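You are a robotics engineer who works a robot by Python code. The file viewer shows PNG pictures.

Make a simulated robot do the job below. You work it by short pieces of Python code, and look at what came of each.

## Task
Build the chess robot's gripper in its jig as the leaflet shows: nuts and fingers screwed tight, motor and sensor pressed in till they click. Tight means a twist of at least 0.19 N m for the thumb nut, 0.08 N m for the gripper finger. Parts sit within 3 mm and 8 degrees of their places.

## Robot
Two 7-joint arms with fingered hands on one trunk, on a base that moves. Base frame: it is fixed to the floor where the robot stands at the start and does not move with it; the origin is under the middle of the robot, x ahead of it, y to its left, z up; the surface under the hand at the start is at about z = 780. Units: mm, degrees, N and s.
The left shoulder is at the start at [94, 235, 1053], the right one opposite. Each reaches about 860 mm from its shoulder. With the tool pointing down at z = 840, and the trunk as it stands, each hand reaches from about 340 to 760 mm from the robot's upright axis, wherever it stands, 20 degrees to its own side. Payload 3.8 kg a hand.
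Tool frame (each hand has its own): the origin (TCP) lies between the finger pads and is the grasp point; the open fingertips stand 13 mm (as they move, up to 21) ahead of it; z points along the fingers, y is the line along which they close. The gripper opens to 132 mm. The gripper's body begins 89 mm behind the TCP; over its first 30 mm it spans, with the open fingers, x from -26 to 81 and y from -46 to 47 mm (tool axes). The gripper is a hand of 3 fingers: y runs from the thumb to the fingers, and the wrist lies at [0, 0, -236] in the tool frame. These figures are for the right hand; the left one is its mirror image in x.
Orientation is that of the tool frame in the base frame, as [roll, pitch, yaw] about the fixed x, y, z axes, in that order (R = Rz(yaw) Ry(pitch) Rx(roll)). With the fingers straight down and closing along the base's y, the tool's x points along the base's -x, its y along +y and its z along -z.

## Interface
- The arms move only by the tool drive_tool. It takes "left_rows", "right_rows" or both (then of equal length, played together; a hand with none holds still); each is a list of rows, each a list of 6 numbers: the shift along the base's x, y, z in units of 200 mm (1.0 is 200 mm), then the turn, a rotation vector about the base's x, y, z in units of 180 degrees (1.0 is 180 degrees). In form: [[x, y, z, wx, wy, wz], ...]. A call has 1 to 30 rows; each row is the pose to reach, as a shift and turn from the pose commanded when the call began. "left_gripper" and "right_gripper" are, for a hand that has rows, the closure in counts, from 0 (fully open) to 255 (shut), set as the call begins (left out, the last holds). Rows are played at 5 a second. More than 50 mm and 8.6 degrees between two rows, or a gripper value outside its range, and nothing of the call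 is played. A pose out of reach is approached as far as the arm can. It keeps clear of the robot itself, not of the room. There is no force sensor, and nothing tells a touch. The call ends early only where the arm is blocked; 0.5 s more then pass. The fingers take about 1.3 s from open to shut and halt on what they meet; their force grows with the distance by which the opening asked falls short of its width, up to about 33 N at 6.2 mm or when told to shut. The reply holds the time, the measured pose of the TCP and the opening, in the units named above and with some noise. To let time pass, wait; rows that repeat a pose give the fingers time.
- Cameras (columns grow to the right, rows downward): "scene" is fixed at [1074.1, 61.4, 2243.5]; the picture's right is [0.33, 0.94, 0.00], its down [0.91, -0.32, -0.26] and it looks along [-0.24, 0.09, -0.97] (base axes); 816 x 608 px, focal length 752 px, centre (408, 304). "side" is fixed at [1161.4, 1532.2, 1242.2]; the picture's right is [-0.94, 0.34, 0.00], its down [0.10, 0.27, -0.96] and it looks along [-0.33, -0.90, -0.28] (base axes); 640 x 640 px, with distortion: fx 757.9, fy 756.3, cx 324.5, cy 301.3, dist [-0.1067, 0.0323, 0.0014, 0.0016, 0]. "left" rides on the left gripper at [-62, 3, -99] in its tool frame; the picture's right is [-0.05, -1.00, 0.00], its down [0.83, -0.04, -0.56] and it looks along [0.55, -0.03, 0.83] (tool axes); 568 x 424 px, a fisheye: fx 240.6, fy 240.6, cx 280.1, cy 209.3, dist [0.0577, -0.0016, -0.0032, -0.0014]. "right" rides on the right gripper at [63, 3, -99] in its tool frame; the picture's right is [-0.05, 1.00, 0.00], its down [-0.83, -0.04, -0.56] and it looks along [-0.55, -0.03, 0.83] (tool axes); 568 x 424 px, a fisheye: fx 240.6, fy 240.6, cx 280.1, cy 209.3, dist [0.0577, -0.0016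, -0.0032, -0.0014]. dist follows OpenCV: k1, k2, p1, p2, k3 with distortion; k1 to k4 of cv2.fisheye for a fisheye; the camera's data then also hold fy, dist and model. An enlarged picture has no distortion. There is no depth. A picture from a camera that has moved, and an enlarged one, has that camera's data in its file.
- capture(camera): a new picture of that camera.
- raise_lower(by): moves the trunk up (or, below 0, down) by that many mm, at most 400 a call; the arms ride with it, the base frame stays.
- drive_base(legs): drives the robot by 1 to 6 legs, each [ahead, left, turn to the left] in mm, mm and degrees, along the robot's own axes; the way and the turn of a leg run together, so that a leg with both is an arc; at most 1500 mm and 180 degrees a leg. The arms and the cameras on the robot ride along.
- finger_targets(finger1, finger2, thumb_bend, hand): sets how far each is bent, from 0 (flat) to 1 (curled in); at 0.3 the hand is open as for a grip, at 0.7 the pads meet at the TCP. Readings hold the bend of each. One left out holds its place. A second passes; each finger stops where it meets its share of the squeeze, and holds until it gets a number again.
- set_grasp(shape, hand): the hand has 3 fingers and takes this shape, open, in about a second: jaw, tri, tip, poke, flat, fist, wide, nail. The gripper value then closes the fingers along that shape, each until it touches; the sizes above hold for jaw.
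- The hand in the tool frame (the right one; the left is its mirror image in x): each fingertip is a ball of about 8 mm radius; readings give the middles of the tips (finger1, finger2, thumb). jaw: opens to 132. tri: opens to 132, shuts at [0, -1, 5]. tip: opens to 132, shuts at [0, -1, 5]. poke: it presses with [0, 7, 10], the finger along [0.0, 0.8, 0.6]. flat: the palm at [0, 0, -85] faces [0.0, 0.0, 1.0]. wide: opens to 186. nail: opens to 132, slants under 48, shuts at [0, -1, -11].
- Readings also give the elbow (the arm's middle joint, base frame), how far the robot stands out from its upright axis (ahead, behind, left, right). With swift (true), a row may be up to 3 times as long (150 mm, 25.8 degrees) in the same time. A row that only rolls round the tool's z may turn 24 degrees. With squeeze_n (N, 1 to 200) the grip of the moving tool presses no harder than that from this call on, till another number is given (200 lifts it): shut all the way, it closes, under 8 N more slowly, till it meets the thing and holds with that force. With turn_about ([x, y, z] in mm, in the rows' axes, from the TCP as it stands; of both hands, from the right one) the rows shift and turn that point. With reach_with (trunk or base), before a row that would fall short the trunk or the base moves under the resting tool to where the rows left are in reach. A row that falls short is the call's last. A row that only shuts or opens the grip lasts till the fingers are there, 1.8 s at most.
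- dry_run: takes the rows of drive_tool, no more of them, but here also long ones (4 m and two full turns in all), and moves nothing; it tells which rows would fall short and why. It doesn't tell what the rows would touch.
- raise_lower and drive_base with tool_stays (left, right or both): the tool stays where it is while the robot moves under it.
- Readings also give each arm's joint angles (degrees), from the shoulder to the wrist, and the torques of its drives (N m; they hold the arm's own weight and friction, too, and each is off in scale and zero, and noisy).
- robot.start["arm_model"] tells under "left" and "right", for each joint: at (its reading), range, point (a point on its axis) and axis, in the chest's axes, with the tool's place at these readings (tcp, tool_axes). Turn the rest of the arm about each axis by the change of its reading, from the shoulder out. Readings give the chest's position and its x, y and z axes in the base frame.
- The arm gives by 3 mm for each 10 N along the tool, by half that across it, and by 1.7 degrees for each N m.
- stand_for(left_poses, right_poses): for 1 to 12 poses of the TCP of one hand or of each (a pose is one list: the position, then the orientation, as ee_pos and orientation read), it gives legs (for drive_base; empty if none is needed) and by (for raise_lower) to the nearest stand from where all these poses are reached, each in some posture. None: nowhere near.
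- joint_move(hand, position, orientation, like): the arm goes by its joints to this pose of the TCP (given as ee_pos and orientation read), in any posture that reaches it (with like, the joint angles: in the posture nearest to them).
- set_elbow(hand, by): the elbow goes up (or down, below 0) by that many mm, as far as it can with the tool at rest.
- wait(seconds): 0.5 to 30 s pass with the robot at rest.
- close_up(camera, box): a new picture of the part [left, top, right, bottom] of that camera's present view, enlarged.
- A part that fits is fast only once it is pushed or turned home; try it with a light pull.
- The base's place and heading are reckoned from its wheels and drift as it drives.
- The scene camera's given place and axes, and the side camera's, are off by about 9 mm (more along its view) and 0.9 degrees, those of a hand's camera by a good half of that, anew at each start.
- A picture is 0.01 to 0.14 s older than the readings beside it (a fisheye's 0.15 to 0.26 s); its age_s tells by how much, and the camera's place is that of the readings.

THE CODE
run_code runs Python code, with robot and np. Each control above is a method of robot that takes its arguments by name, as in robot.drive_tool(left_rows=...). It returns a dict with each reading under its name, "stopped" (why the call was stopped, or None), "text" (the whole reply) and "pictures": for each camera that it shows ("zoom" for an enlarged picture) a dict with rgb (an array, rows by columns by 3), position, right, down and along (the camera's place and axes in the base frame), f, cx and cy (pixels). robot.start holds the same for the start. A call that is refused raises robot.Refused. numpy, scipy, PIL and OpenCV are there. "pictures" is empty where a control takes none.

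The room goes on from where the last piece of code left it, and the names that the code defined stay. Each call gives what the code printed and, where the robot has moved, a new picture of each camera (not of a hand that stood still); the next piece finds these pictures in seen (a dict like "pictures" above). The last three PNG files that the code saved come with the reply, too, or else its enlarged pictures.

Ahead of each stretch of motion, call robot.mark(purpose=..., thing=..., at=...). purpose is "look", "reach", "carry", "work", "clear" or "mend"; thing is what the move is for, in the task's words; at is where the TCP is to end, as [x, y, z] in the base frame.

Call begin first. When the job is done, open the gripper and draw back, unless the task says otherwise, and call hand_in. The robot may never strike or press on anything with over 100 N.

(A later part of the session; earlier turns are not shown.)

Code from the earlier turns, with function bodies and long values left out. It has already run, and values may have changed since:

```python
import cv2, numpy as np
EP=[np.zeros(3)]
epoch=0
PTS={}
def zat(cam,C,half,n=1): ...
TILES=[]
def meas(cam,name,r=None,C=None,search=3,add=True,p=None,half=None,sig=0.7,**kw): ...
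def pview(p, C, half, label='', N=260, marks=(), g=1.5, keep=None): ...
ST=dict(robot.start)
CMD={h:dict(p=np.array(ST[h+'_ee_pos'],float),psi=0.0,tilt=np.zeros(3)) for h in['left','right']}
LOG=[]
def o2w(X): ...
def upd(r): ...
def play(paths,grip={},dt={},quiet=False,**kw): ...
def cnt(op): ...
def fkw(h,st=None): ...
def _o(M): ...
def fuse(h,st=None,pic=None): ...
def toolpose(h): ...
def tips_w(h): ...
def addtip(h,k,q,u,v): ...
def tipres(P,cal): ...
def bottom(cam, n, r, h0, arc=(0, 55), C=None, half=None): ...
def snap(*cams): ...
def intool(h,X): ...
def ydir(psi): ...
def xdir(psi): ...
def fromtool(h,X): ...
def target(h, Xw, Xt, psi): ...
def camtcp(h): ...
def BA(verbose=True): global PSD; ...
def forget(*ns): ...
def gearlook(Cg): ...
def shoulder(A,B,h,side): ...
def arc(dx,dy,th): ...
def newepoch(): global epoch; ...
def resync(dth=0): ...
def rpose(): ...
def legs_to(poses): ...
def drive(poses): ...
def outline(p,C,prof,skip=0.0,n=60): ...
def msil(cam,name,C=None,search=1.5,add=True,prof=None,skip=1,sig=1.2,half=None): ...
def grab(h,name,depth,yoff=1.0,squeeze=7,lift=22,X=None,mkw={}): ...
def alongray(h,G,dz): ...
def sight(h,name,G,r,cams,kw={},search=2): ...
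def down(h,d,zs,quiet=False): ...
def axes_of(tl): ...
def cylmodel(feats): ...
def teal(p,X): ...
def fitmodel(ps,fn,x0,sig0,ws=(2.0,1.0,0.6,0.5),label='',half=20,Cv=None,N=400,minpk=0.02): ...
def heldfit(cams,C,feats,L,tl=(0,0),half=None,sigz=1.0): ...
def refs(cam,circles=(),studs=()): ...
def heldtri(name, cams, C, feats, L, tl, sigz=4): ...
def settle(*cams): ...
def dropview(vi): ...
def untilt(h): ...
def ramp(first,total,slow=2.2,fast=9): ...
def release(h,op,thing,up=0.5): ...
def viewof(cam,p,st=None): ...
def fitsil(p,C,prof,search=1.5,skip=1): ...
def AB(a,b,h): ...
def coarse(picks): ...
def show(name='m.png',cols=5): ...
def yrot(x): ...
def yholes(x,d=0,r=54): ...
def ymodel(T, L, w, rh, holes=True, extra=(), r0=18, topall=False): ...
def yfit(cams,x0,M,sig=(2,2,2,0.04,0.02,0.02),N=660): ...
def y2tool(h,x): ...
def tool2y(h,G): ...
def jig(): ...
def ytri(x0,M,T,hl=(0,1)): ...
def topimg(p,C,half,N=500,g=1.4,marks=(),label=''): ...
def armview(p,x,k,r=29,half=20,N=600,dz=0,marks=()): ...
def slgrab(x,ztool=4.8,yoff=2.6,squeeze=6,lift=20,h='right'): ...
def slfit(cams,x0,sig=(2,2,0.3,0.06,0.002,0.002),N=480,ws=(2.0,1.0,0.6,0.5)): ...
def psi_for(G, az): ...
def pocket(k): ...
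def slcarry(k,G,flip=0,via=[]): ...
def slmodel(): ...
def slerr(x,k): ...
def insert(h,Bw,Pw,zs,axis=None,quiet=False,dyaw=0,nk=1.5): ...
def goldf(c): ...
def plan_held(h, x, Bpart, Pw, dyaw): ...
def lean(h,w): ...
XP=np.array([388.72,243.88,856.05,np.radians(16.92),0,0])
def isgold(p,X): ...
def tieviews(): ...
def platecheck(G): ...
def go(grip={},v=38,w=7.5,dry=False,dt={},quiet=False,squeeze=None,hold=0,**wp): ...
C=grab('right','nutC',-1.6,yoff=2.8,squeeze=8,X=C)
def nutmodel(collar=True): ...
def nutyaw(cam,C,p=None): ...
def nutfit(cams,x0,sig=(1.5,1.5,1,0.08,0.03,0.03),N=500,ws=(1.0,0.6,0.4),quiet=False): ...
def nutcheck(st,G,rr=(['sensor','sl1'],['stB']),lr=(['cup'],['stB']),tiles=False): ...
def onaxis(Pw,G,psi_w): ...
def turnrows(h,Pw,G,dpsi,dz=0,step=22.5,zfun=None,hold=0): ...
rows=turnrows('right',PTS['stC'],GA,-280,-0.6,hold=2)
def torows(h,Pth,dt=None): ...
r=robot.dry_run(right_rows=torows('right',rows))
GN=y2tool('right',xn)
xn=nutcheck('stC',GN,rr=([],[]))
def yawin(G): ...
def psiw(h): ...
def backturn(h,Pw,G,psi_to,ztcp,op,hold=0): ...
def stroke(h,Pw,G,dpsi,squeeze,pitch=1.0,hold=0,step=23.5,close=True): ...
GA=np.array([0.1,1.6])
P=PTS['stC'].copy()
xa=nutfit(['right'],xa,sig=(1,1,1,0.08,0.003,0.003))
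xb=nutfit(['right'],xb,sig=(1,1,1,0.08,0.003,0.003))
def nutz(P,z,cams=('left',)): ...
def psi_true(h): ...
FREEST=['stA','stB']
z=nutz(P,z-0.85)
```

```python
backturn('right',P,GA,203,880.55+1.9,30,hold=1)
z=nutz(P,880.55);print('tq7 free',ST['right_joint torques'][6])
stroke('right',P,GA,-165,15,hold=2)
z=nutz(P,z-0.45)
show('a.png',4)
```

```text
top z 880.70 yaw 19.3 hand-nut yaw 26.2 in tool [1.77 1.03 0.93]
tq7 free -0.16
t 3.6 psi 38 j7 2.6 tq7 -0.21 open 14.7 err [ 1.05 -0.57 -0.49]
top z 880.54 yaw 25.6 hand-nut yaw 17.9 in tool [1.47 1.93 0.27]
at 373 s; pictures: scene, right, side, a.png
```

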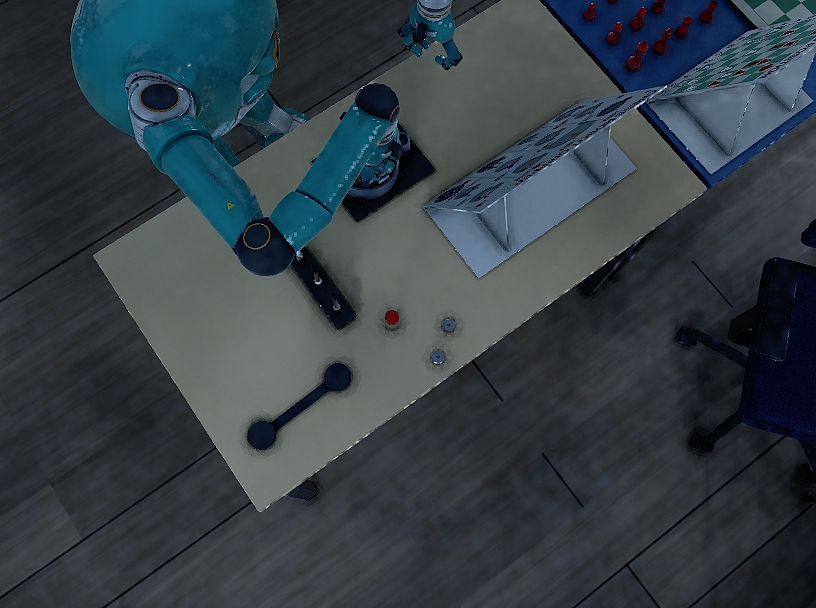

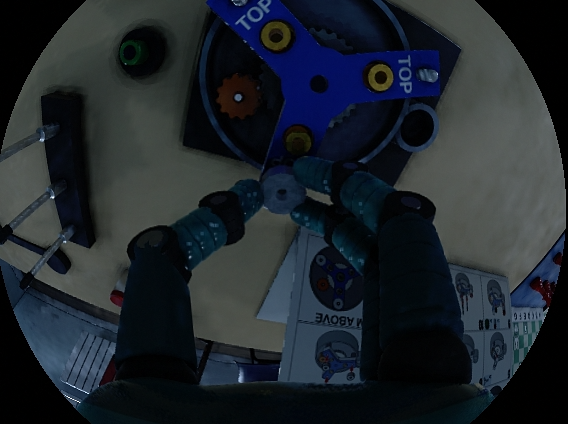

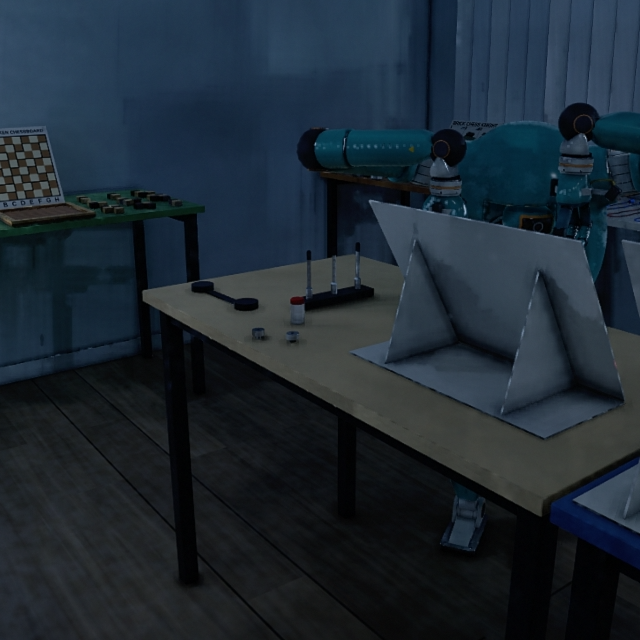

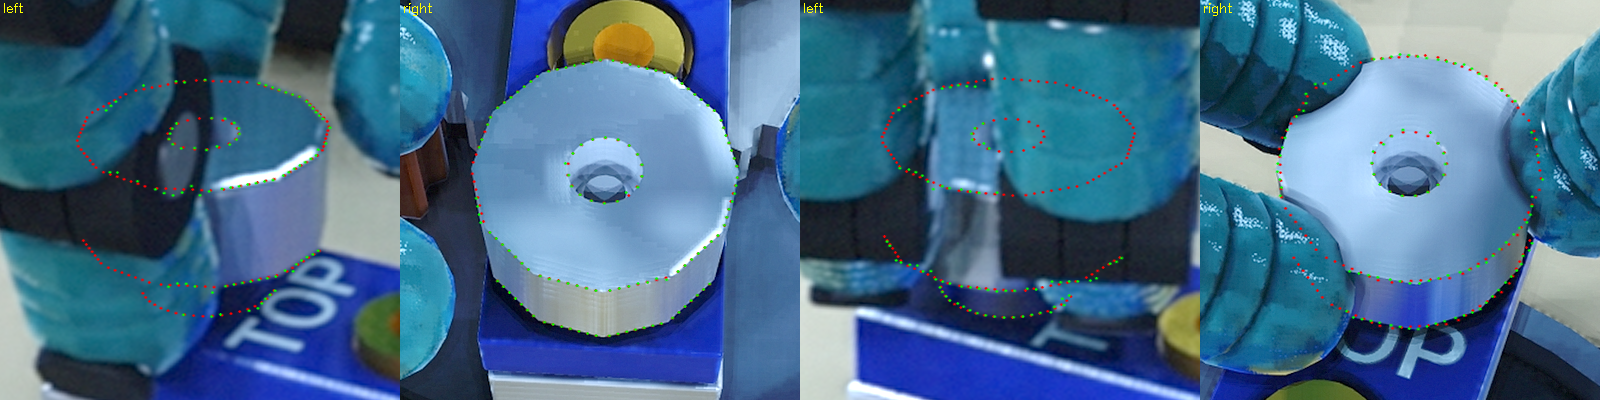

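```python
def nutpose(C,cam='right'):
    p=zat(cam,np.array(C)-[0,0,4],18,n=2);x=np.array([*C,0,0,0.]);n0=len(TILES)
    for it in range(2):
        x[3]=nutyaw(cam,x[:3],p=dict(p));x,sd=fitmodel([dict(p)],nutmodel(),x,np.array([1,1,0.7,0.1,0.003,0.003]),half=19,N=400,Cv=x[:3]-[0,0,7],ws=(1.0,0.6,0.4) if it==0 else (0.5,0.35),minpk=0.012)
    del TILES[n0];return x
def nutz(P,z,left=True):
    snap('right','left');n0=len(TILES);xr=nutpose([*P[:2],z]);zl=z
    if left:
        n0=len(TILES);refs('left',['cup'],[s for s in ['stB'] if s in FREEST]);BA(False);del TILES[n0:]
        zl=nutfit(['left'],[*P[:2],z,xr[3],0,0],sig=(0.15,0.15,1,0.03,0.003,0.003),N=400,quiet=True)[2]
    print('top z %.2f'%zl,'yaw %.1f'%(np.degrees(xr[3])%30),'hand-nut yaw %.1f'%((np.degrees(xr[3])-psi_true('right'))%30),'in tool',intool('right',xr[:3]));return zl
z=nutz(P,880.3,False)
stroke('right',P,GA,-45,15,hold=2,close=False,step=15)
z=nutz(P,880.1,False)
show('a.png',4)
```

```text
top z 880.30 yaw 8.9 hand-nut yaw 1.3 in tool [1.27 1.99 0.59]
t 1.3 psi -7 j7 47.7 tq7 -0.14 open 14.7 err [0.09 0.17 0.53]
top z 880.10 yaw 24.2 hand-nut yaw 1.7 in tool [1.3  1.87 0.43]
at 374 s; pictures: scene, right, side, a.png
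```

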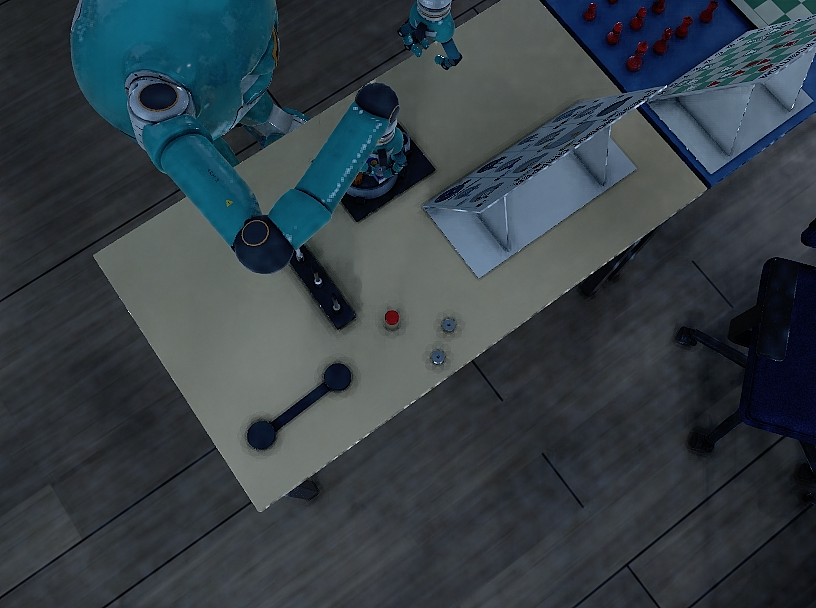

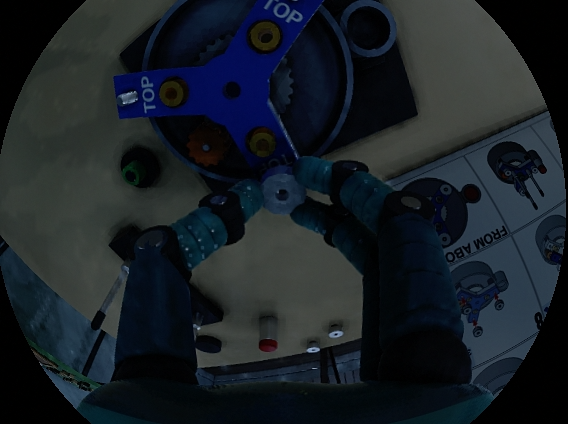

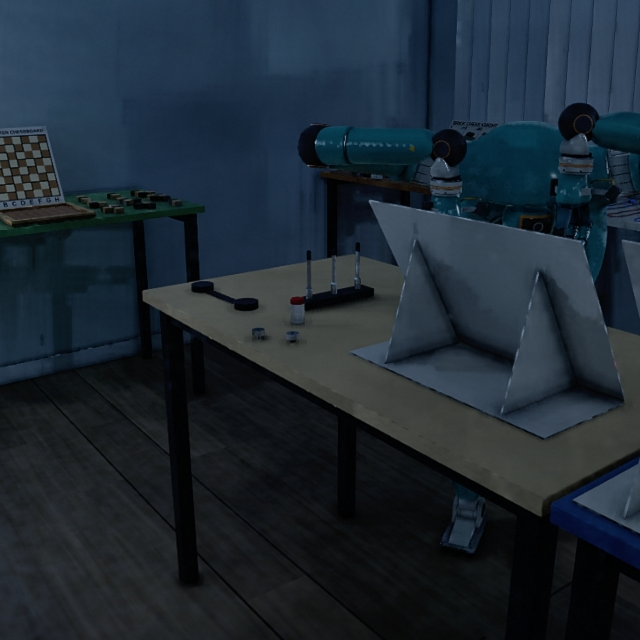

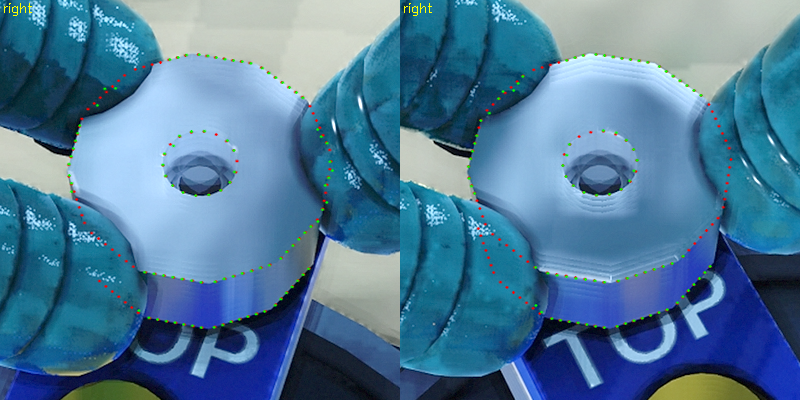

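```python
def relyaw(P,z):
    snap('right');xr=nutpose([*P[:2],z]);return (np.degrees(xr[3])-psi_true('right'))%30
y0=1.7
for i in range(3):
    stroke('right',P,GA,-38,15,hold=2,close=False,step=15);y=relyaw(P,880.1);sl=(y-y0+8)%30-8;print('slip',sl,ST['right_fingertips']);y0=y
    if ST['right_joint torques'][6]>0.02 or abs(sl)>2: break
z=nutz(P,880.1)
show('a.png',5)
```

```text
t 1.3 psi -45 j7 85.6 tq7 -0.12 open 14.6 err [-0.04 -1.89 -1.66]
slip 1.3075020578616012 [[11.1, 15.4, 4.7], [-12.2, 13.0, 5.2], [-0.3, -15.3, 3.8]]
t 1.3 psi -83 j7 123.4 tq7 -0.06 open 14.4 err [ 0.01 -1.78 -0.16]
slip 6.545150873156601 [[11.8, 14.7, 3.4], [-11.8, 13.3, 5.2], [-0.3, -15.3, 3.8]]
top z 880.36 yaw 16.3 hand-nut yaw 9.4 in tool [0.9  2.43 0.49]
at 377 s; pictures: scene, right, side, a.png
```

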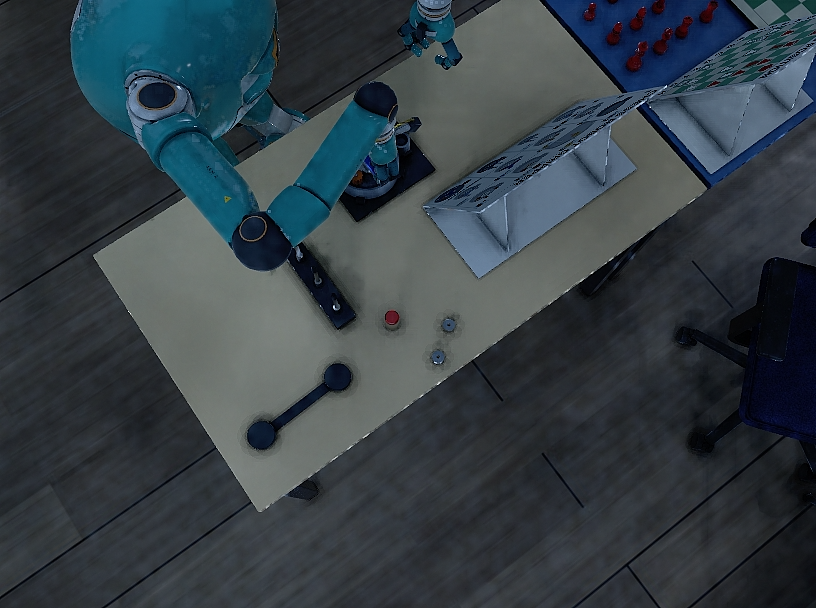

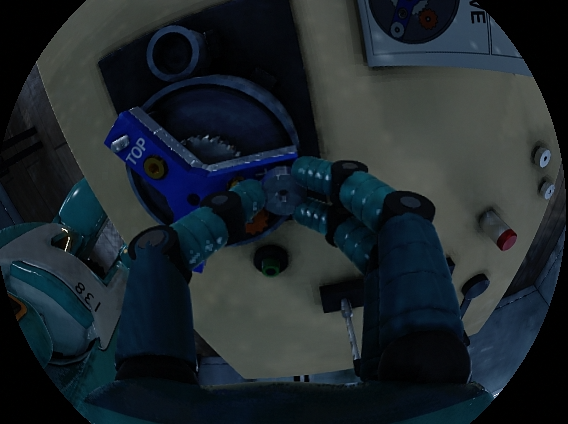

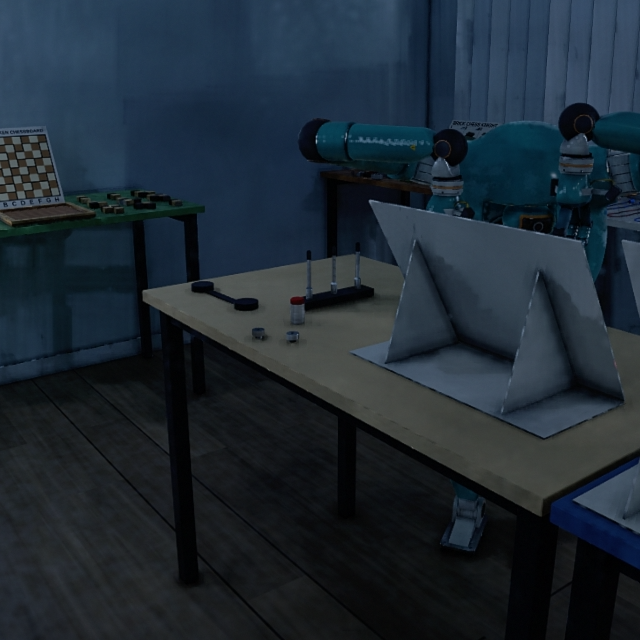

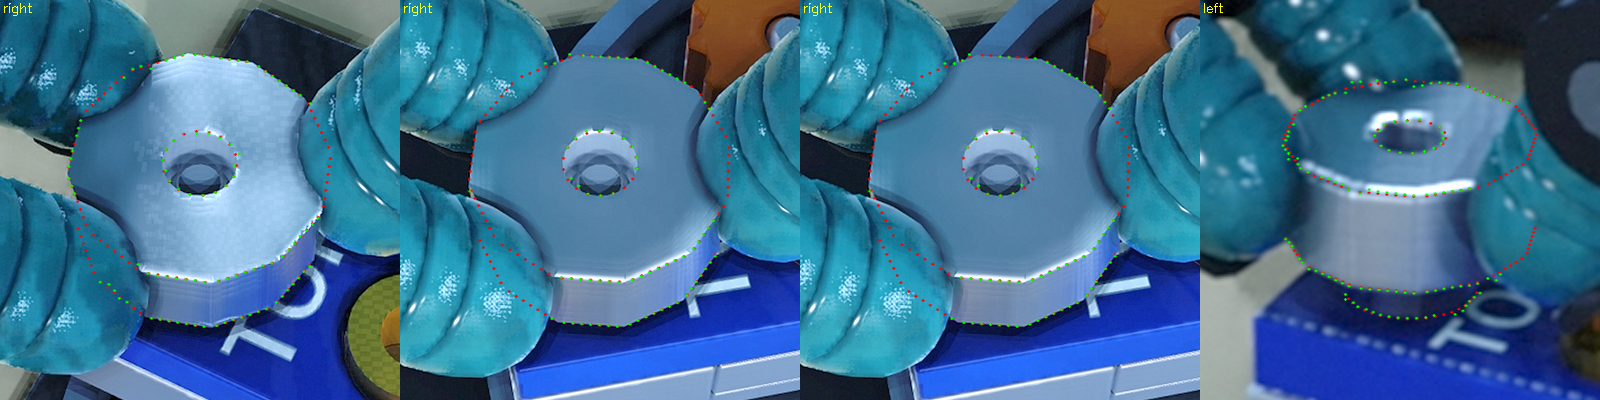

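```python
def worldyaw(P,z):
    snap('right');xr=nutpose([*P[:2],z]);return np.degrees(xr[3])%30
y0=worldyaw(P,880.2)
for i in range(2):
    stroke('right',P,GA,-12,28,hold=0,close=(i==0),step=6,pitch=0);y=worldyaw(P,880.2);print('nut turned',-((y0-y+8)%30-8),ST['right_fingertips'],ST['right_joint torques']);y0=y
show('a.png',5)
```

```text
t 1.3 psi -95 j7 134.9 tq7 0.00 open 13.5 err [-1.46 -1.42 -0.46]
nut turned -12.003810754203478 [[12.3, 14.4, 3.3], [-11.9, 13.3, 5.4], [-0.3, -15.3, 3.8]] [15.75, 4.98, 6.92, -1.67, -0.54, 0.13, 0.0]
t 0.9 psi -107 j7 146.9 tq7 0.00 open 13.7 err [-1.49 -2.25 -0.06]
nut turned -11.009694099825477 [[12.3, 14.4, 3.3], [-11.9, 13.3, 5.4], [0.4, -13.4, 3.4]] [15.29, 3.83, 5.91, -1.97, -0.66, 0.38, 0.0]
at 379 s; pictures: scene, right, side, a.png
```

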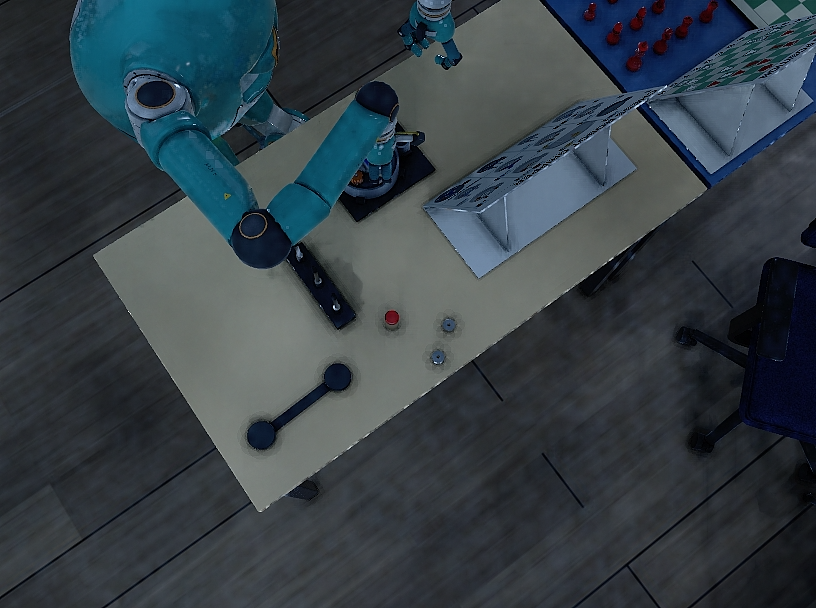

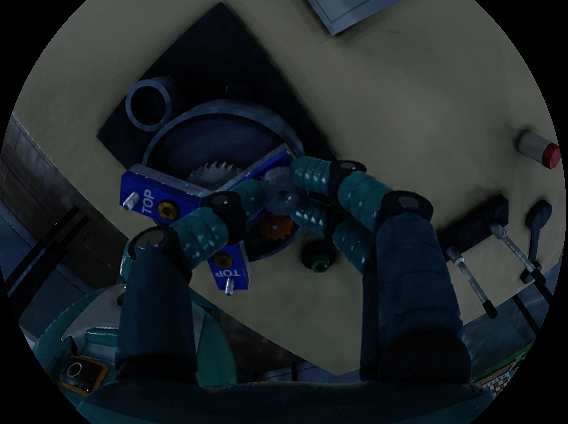

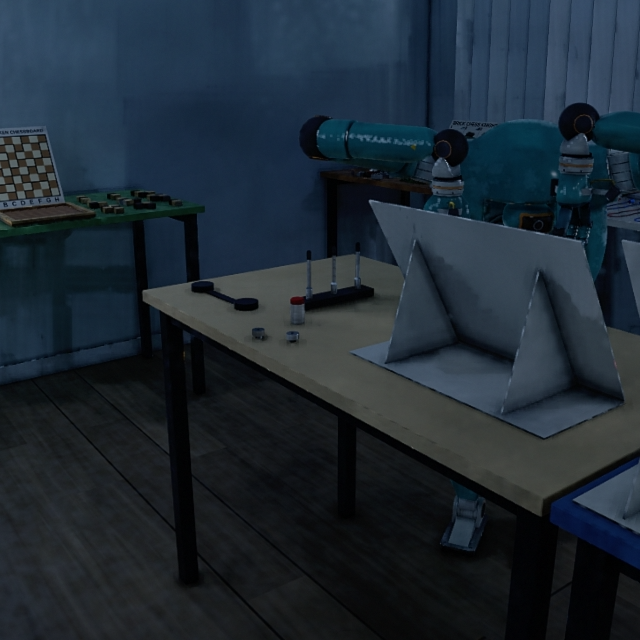

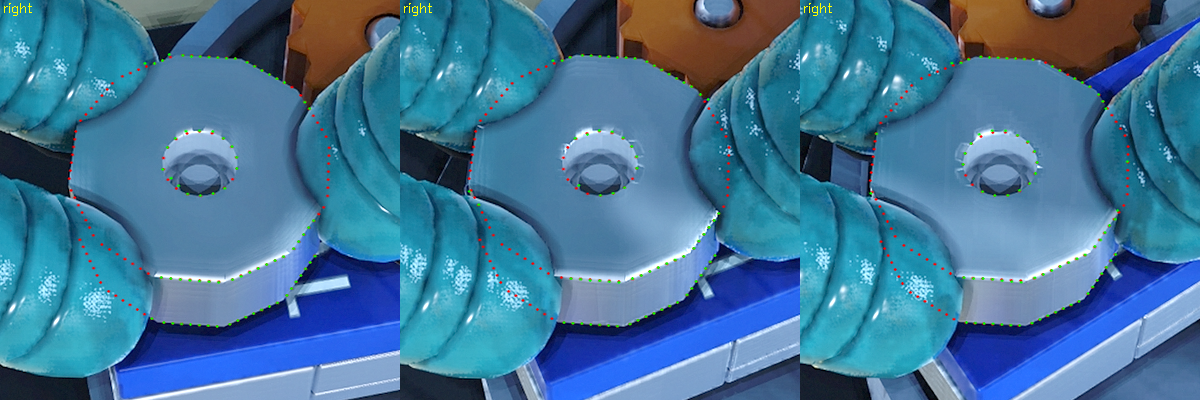

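```python
def tq7(n=4):
    v=[ST['right_joint torques'][6]]
    for _ in range(n-1): upd(robot.wait(seconds=0.5));v.append(ST['right_joint torques'][6])
    print('tq7',v,'mean %.3f'%np.mean(v));return np.mean(v)
free=[L['right_joint torques'][6] for L in LOG if 'right_joint torques' in L and L['time_s']<335]
print(np.mean(free),np.std(free),len(free))
import collections
for lo in range(-180,180,60):
    v=[L['right_joint torques'][6] for L in LOG if 'right_joint torques' in L and L['time_s']<372 and lo<=L['right_joint angles'][6]<lo+60];print(lo,len(v),np.mean(v) if v else None)
stroke('right',P,np.array([0.2,2.4]),-17,28,hold=0,close=False,step=6,pitch=0);y=worldyaw(P,880.2);print('nut turned',-((y0-y+8)%30-8),ST['right_fingertips'],ST['right_joint torques']);y0=y
tq7(4);show('a.png')
```

```text
-0.12937853107344632 0.042241680116742425 177
-180 50 -0.1342
-120 39 -0.12794871794871793
-60 78 -0.12538461538461534
0 14 -0.13642857142857143
60 0 None
120 4 -0.08
t 1.0 psi -124 j7 163.4 tq7 0.09 open 13.7 err [ 0.58  0.27 -1.46]
nut turned -15.66272662415382 [[12.3, 14.4, 3.3], [-11.9, 13.3, 5.4], [1.0, -13.9, 3.1]] [13.86, 4.21, 6.24, -1.39, -0.04, 0.42, 0.09]
tq7 [0.09, 0.05, 0.05, 0.06] mean 0.062
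at 381 s; pictures: scene, right, side, a.png
```

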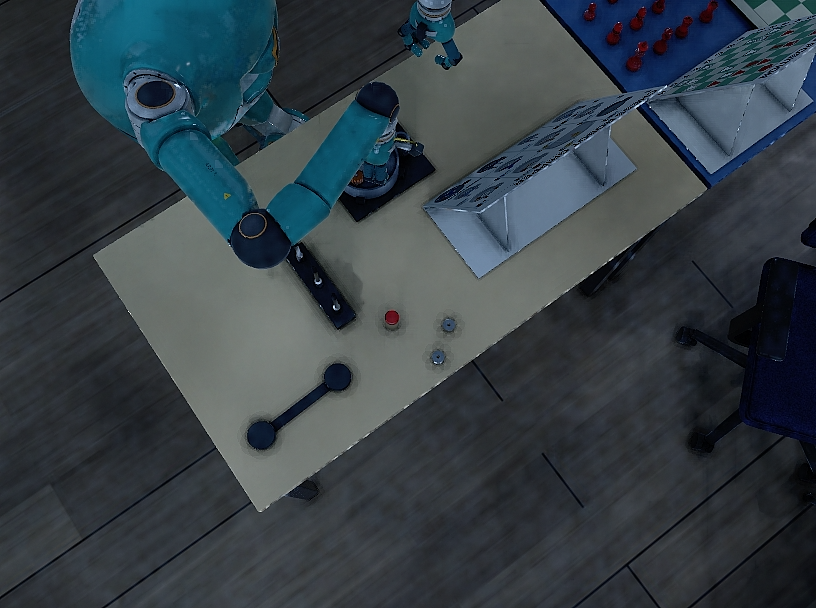

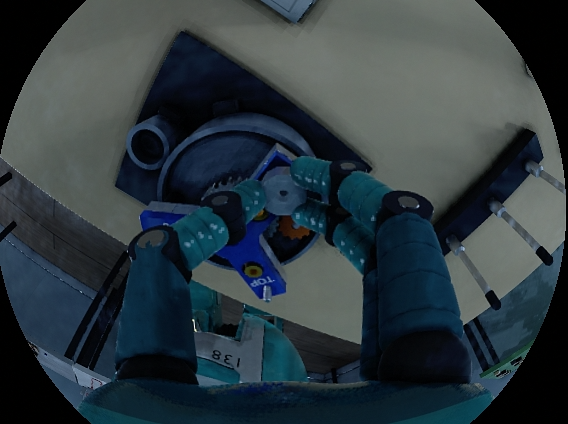

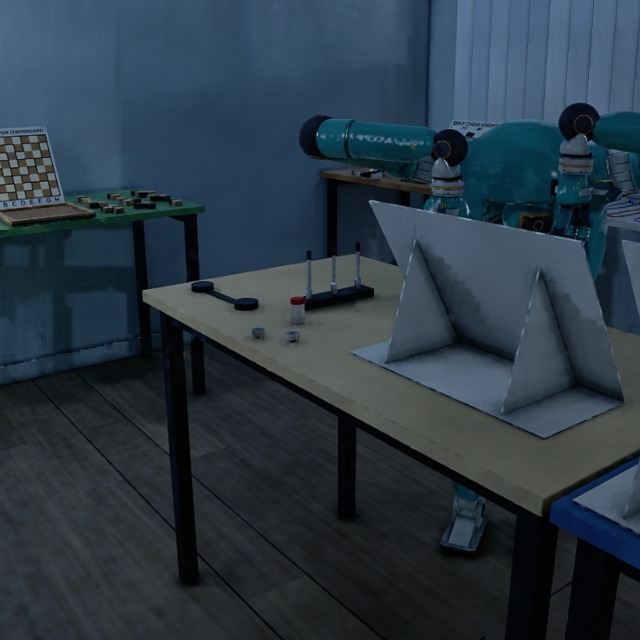

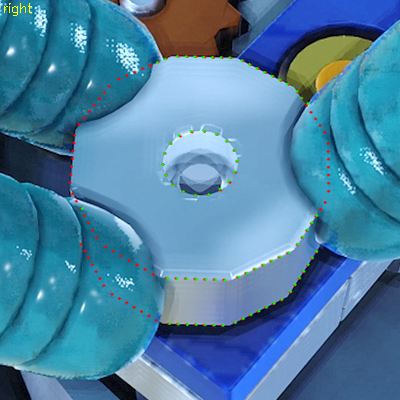

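```python
GT=np.array([0.2,2.4])
backturn('right',P,GT,-34,881.9,30,hold=1);print(ST['right_joint torques'][6]);y=worldyaw(P,880.1);print('nut turned',-((y0-y+8)%30-8));y0=y
for i in range(2):
    stroke('right',P,GT,-20,30,hold=0,close=(i==0),step=8,pitch=0);y=worldyaw(P,880.1);print('nut turned',-((y0-y+5)%30-5),ST['right_fingertips']);y0=y
    m=tq7(3)
    if m>0.17: break
show('a.png')
```

```text
-0.07
nut turned 2.474693429217245
t 2.4 psi -54 j7 94.3 tq7 0.07 open 13.7 err [ 0.  -0.3 -0.7]
nut turned -15.604953473900352 [[11.7, 14.3, 4.7], [-12.0, 15.0, 4.6], [-0.5, -14.8, 2.5]]
tq7 [0.07, 0.11, 0.04] mean 0.073
t 1.7 psi -74 j7 113.8 tq7 0.20 open 13.7 err [-0.84 -0.4   0.5 ]
nut turned -17.643861540561577 [[11.7, 14.3, 4.7], [-12.0, 15.0, 4.6], [-0.5, -14.8, 2.5]]
tq7 [0.2, 0.16, 0.22] mean 0.193
at 390 s; pictures: scene, right, side, a.png
```

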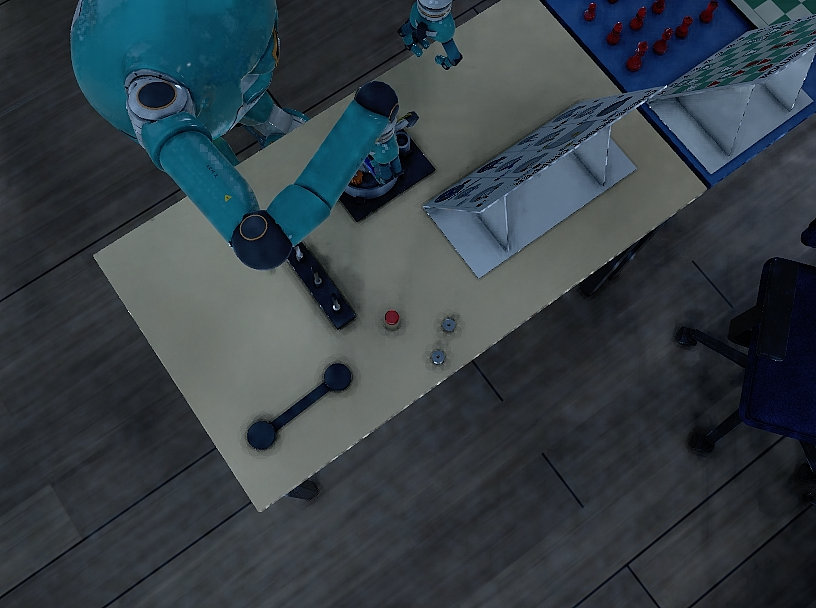

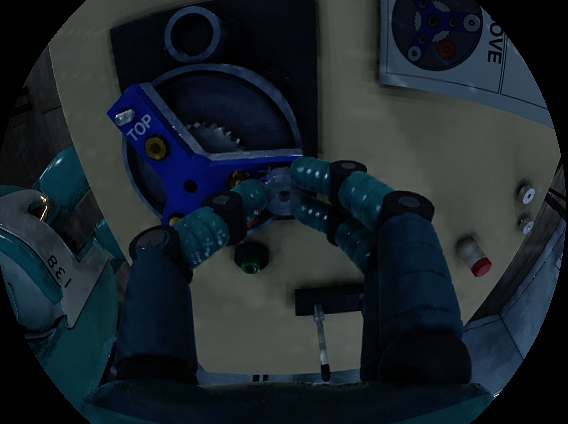

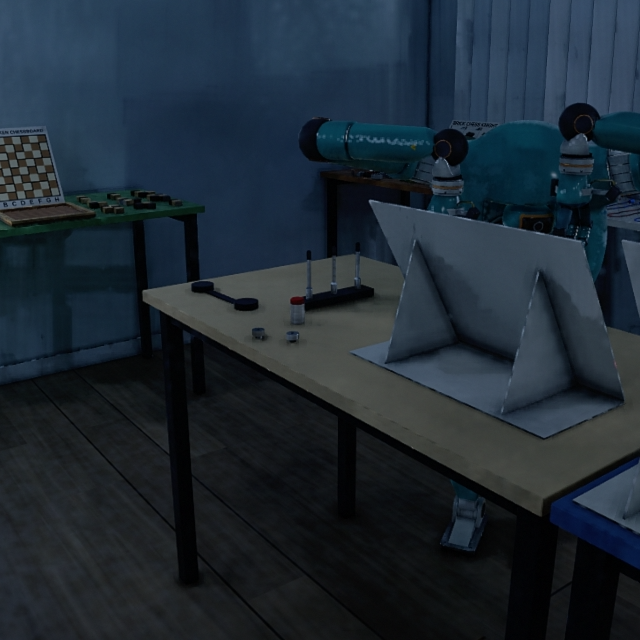

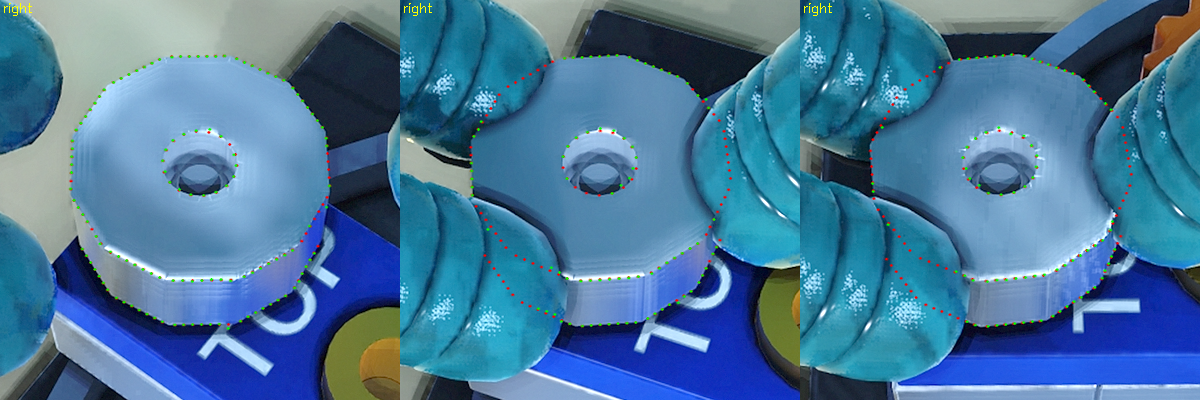

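```python
T=release('right',36,'thumb nut',up=0.8);p0=psiw('right')
S=PTS['nutB'];psi=65
tg=target('right',S,[0,2.2,27],psi)
robot.mark(purpose='reach',thing='second thumb nut',at=[tg[0],tg[1],798])
wp=[[T[0],T[1],905,p0+4],[T[0]+45,T[1]-12,918,p0+25],[640,235,905,10],[tg[0]-12,tg[1]-6,868,psi-6],[tg[0]-0.5,tg[1],845,psi],tg]
go(right=wp,dry=True,v=36,w=14)
go(right=wp,v=36,w=14,hold=2)
snap('right','left','scene')
xn=nutpose(PTS['nutB']);print(xn[:3],intool('right',xn[:3]))
C,r=meas('right','nutB',search=3,add=False);print(C,r,intool('right',C))
pview(zat('left',XP[:3],70),XP[:3]+[0,0,10],65,'left',N=600)
show('a.png')
```

```text
15 rows; every row is in reach
Traceback (most recent call last):
  File "code159", line 7, in <module>
    go(right=wp,v=36,w=14,hold=2)
    ~~^^^^^^^^^^^^^^^^^^^^^^^^^^^
  File "code142", line 7, in go
    return play(ps,grip,dt,quiet,**({'squeeze_n':squeeze} if squeeze else {}))
  File "code16", line 53, in play
    r=upd(robot.drive_tool(**a,**kw))
          ~~~~~~~~~~~~~~~~^^^^^^^^^^
Refused: row 3 steps farther than a row can; nothing moved
at 392 s; pictures: scene, right, side
```

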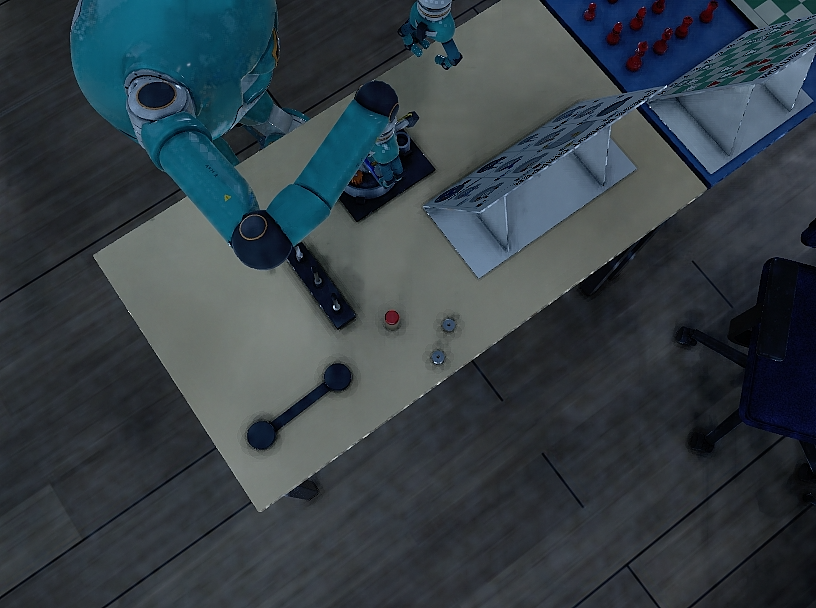

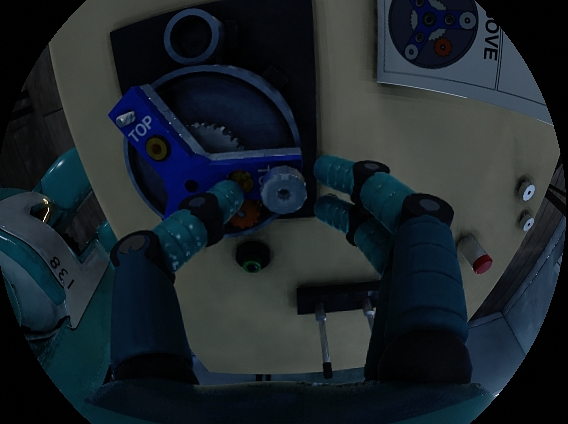

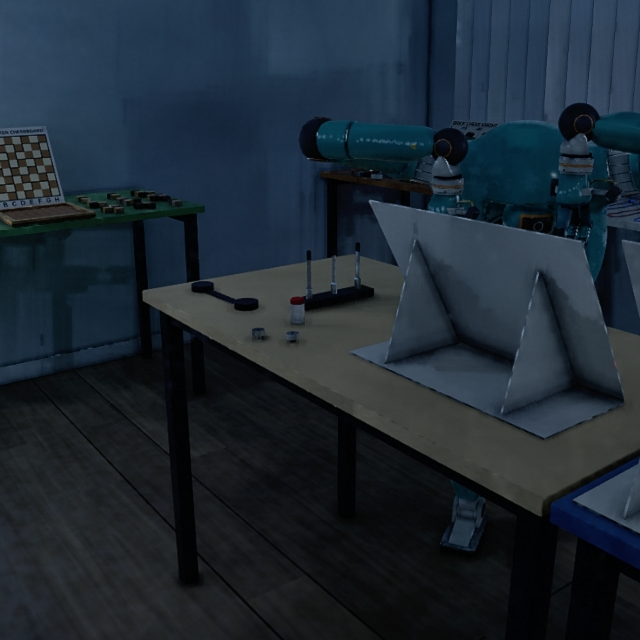

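```python
go(right=wp,v=36,w=8.3,hold=2)
snap('right','left','scene')
xn=nutpose(PTS['nutB']);print(xn[:3],intool('right',xn[:3]))
C,r=meas('right','nutB',search=3,add=False);print(C,r,intool('right',C))
pview(zat('left',XP[:3],70),XP[:3]+[0,0,10],65,'left',N=600)
show('a.png')
```

```text
right tcp [762.76 285.77 822.8 ] psi 66.70 err [-1.72 -1.49 -0.25] tilt [ 0.05 -0.13] open 35.7
   q [107.9, 57.6, -70.2, 47.7, 90.0, -90.9, -90.6] tq [17.2, 6.71, 4.27, 0.06, 0.08, 0.06, -0.18] tips [[11.7, 26.5, 5.1], [-12.1, 26.2, 5.4], [0.4, -26.6, 3.8]] elbow [598.3, 34.0, 1056.3]
[763.05 288.67 796.56] [-1.79  1.6  26.43]
[763.15 288.86 796.05] 11.733562060795814 [-2.    1.59 26.94]
at 397 s; pictures: scene, right, side, a.png
```

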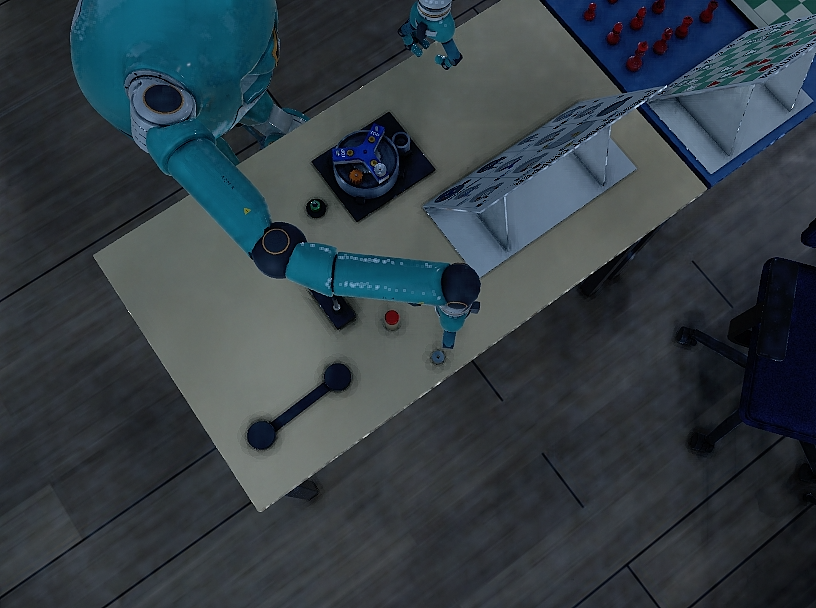

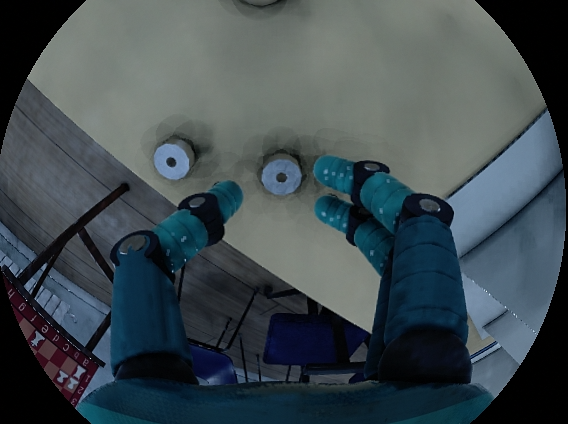

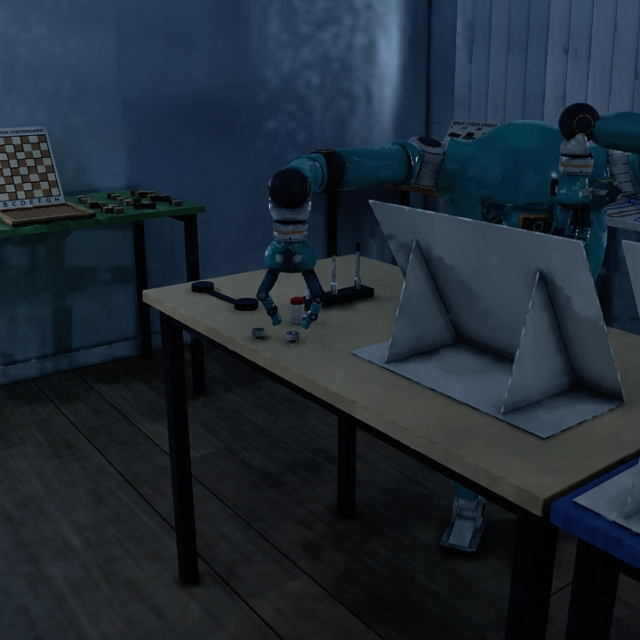

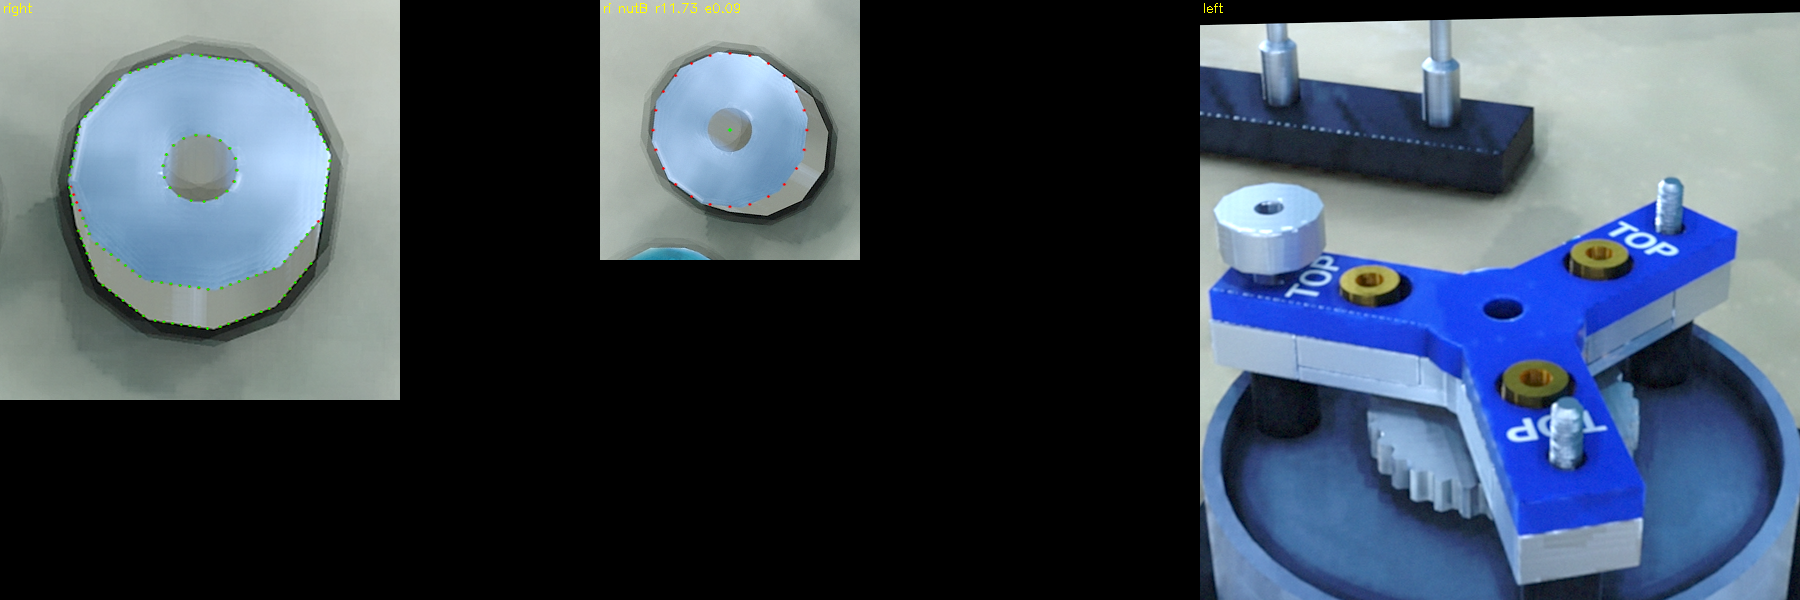

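```python
def nutgrab(name,X):
    C=grab('right',name,-1.6,yoff=2.2,squeeze=8,X=np.array(X));forget(name);TILES.clear()
    xn=nutpose(C);xn=nutfit(['right'],xn,N=400);TILES.pop(0);G=y2tool('right',xn);print(G[0]);return xn,G
xn,GN=nutgrab('nutB',[762.4,288.0,796.2])
P=PTS['stA'].copy();robot.mark(purpose='carry',thing='second thumb nut',at=[P[0],P[1],885])
psi=208;tg=target('right',P+[0,0,3],GN[0]+GN[1]@[0,0,-16],psi);T=o2w(CMD['right']['p']);print(tg)
wp=[[T[0]-5,T[1]-3,865,72],[T[0]-90,T[1]-35,915,105],[480,205,920,170],[tg[0]+5,tg[1],916,psi-2],[tg[0],tg[1],905,psi],tg]
go(right=wp,v=36,w=8.3,dry=True);show('a.png')
```

```text
shift [  0.65   0.63 -25.2 ]
right tcp [765.77 286.27 797.8 ] psi 66.70 err [ 0.65 -1.54 -0.06] tilt [ 0.05 -0.13] open 14.9
   q [105.6, 56.3, -70.0, 46.5, 89.4, -88.5, -91.2] tq [17.76, 7.19, 3.97, 0.21, 0.11, -0.04, -0.16] tips [[11.8, 15.7, 5.1], [-12.1, 14.5, 5.6], [-0.9, -15.2, 3.8]] elbow [597.8, 36.1, 1042.0]
closed [0.12 0.71 1.46] 11.817493129576167
lifted [0.08 2.14 1.45] 11.780209122204484 14.4 [[12.5, 15.6, 4.7], [-12.1, 14.5, 5.6], [-0.9, -15.2, 3.8]]
['right'] [762.93 288.4  819.01] [ 9.04 -2.19 -0.34] [] sd [0.03 0.06 0.12] [0.66 0.33 0.2 ]
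[0.62 2.32 0.63]
[np.float64(374.494228586037), np.float64(192.72859972367675), np.float64(895.6896598062392), 208]
21 rows; every row is in reach
at 401 s; pictures: scene, right, side, a.png
```

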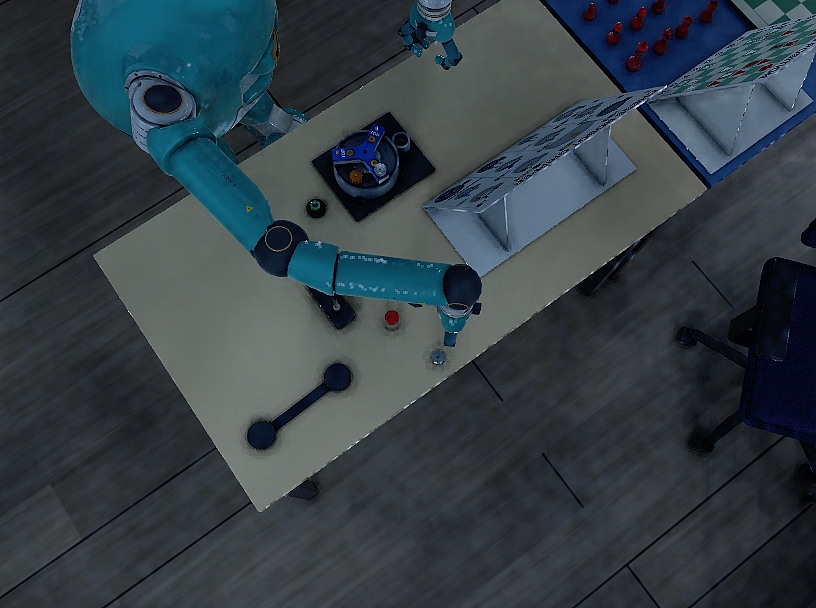

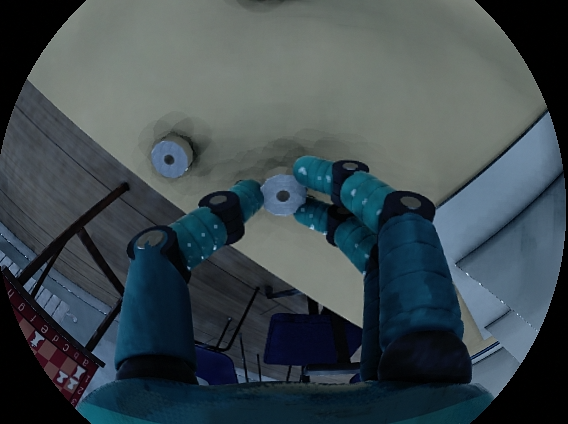

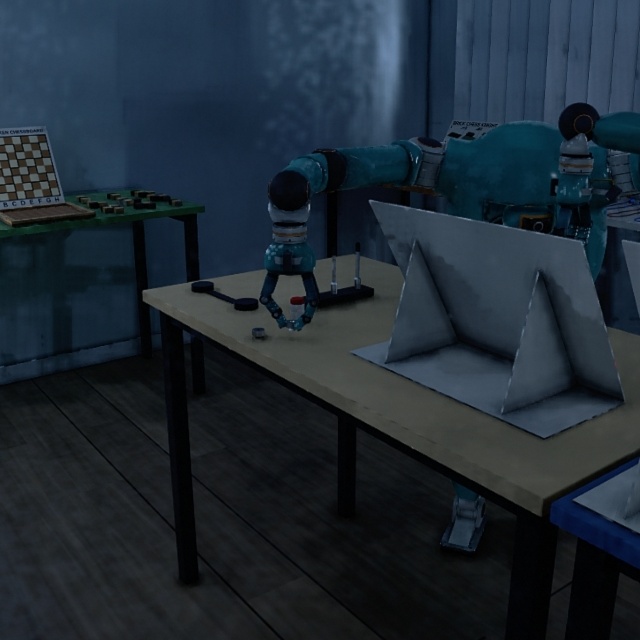

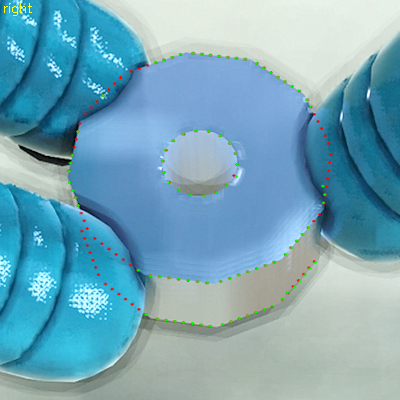

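```python
wp[-1][2]+=0.6
go(right=wp,v=36,w=8.3,hold=4)
snap('right','left','scene')
FREEST=['stB']
refs('right',['sensor','sl1'],['stB']);refs('left',['cup','sl1'],['stB']);show('a.png',6)
xn=nutfit(['right'],tool2y('right',GN));print(y2tool('right',xn)[0]);xl=nutfit(['left'],xn);show('b.png')
```

```text
right tcp [373.57 193.17 896.  ] psi 209.70 err [-0.94  0.41 -0.29] tilt [-0.1   0.17] open 15.0
   q [114.2, 62.2, -60.8, 133.6, 104.3, -95.8, -149.1] tq [12.08, 4.16, 5.25, -0.94, 0.06, -0.01, -0.13] tips [[11.5, 14.8, 4.3], [-12.1, 14.1, 4.8], [-0.9, -15.2, 3.8]] elbow [601.3, 16.4, 1096.5]
['right'] [375.46 191.08 894.22] [153.8   -0.03  -1.92] [] sd [0.07 0.04 0.16] [0.78 0.4  0.34]
[0.57 2.09 2.  ]
['left'] [374.51 193.   895.47] [159.57  -0.31  -0.29] [] sd [0.45 0.88 0.48] [2.03 0.33 0.27]
at 406 s; pictures: scene, right, side, a.png, b.png
```

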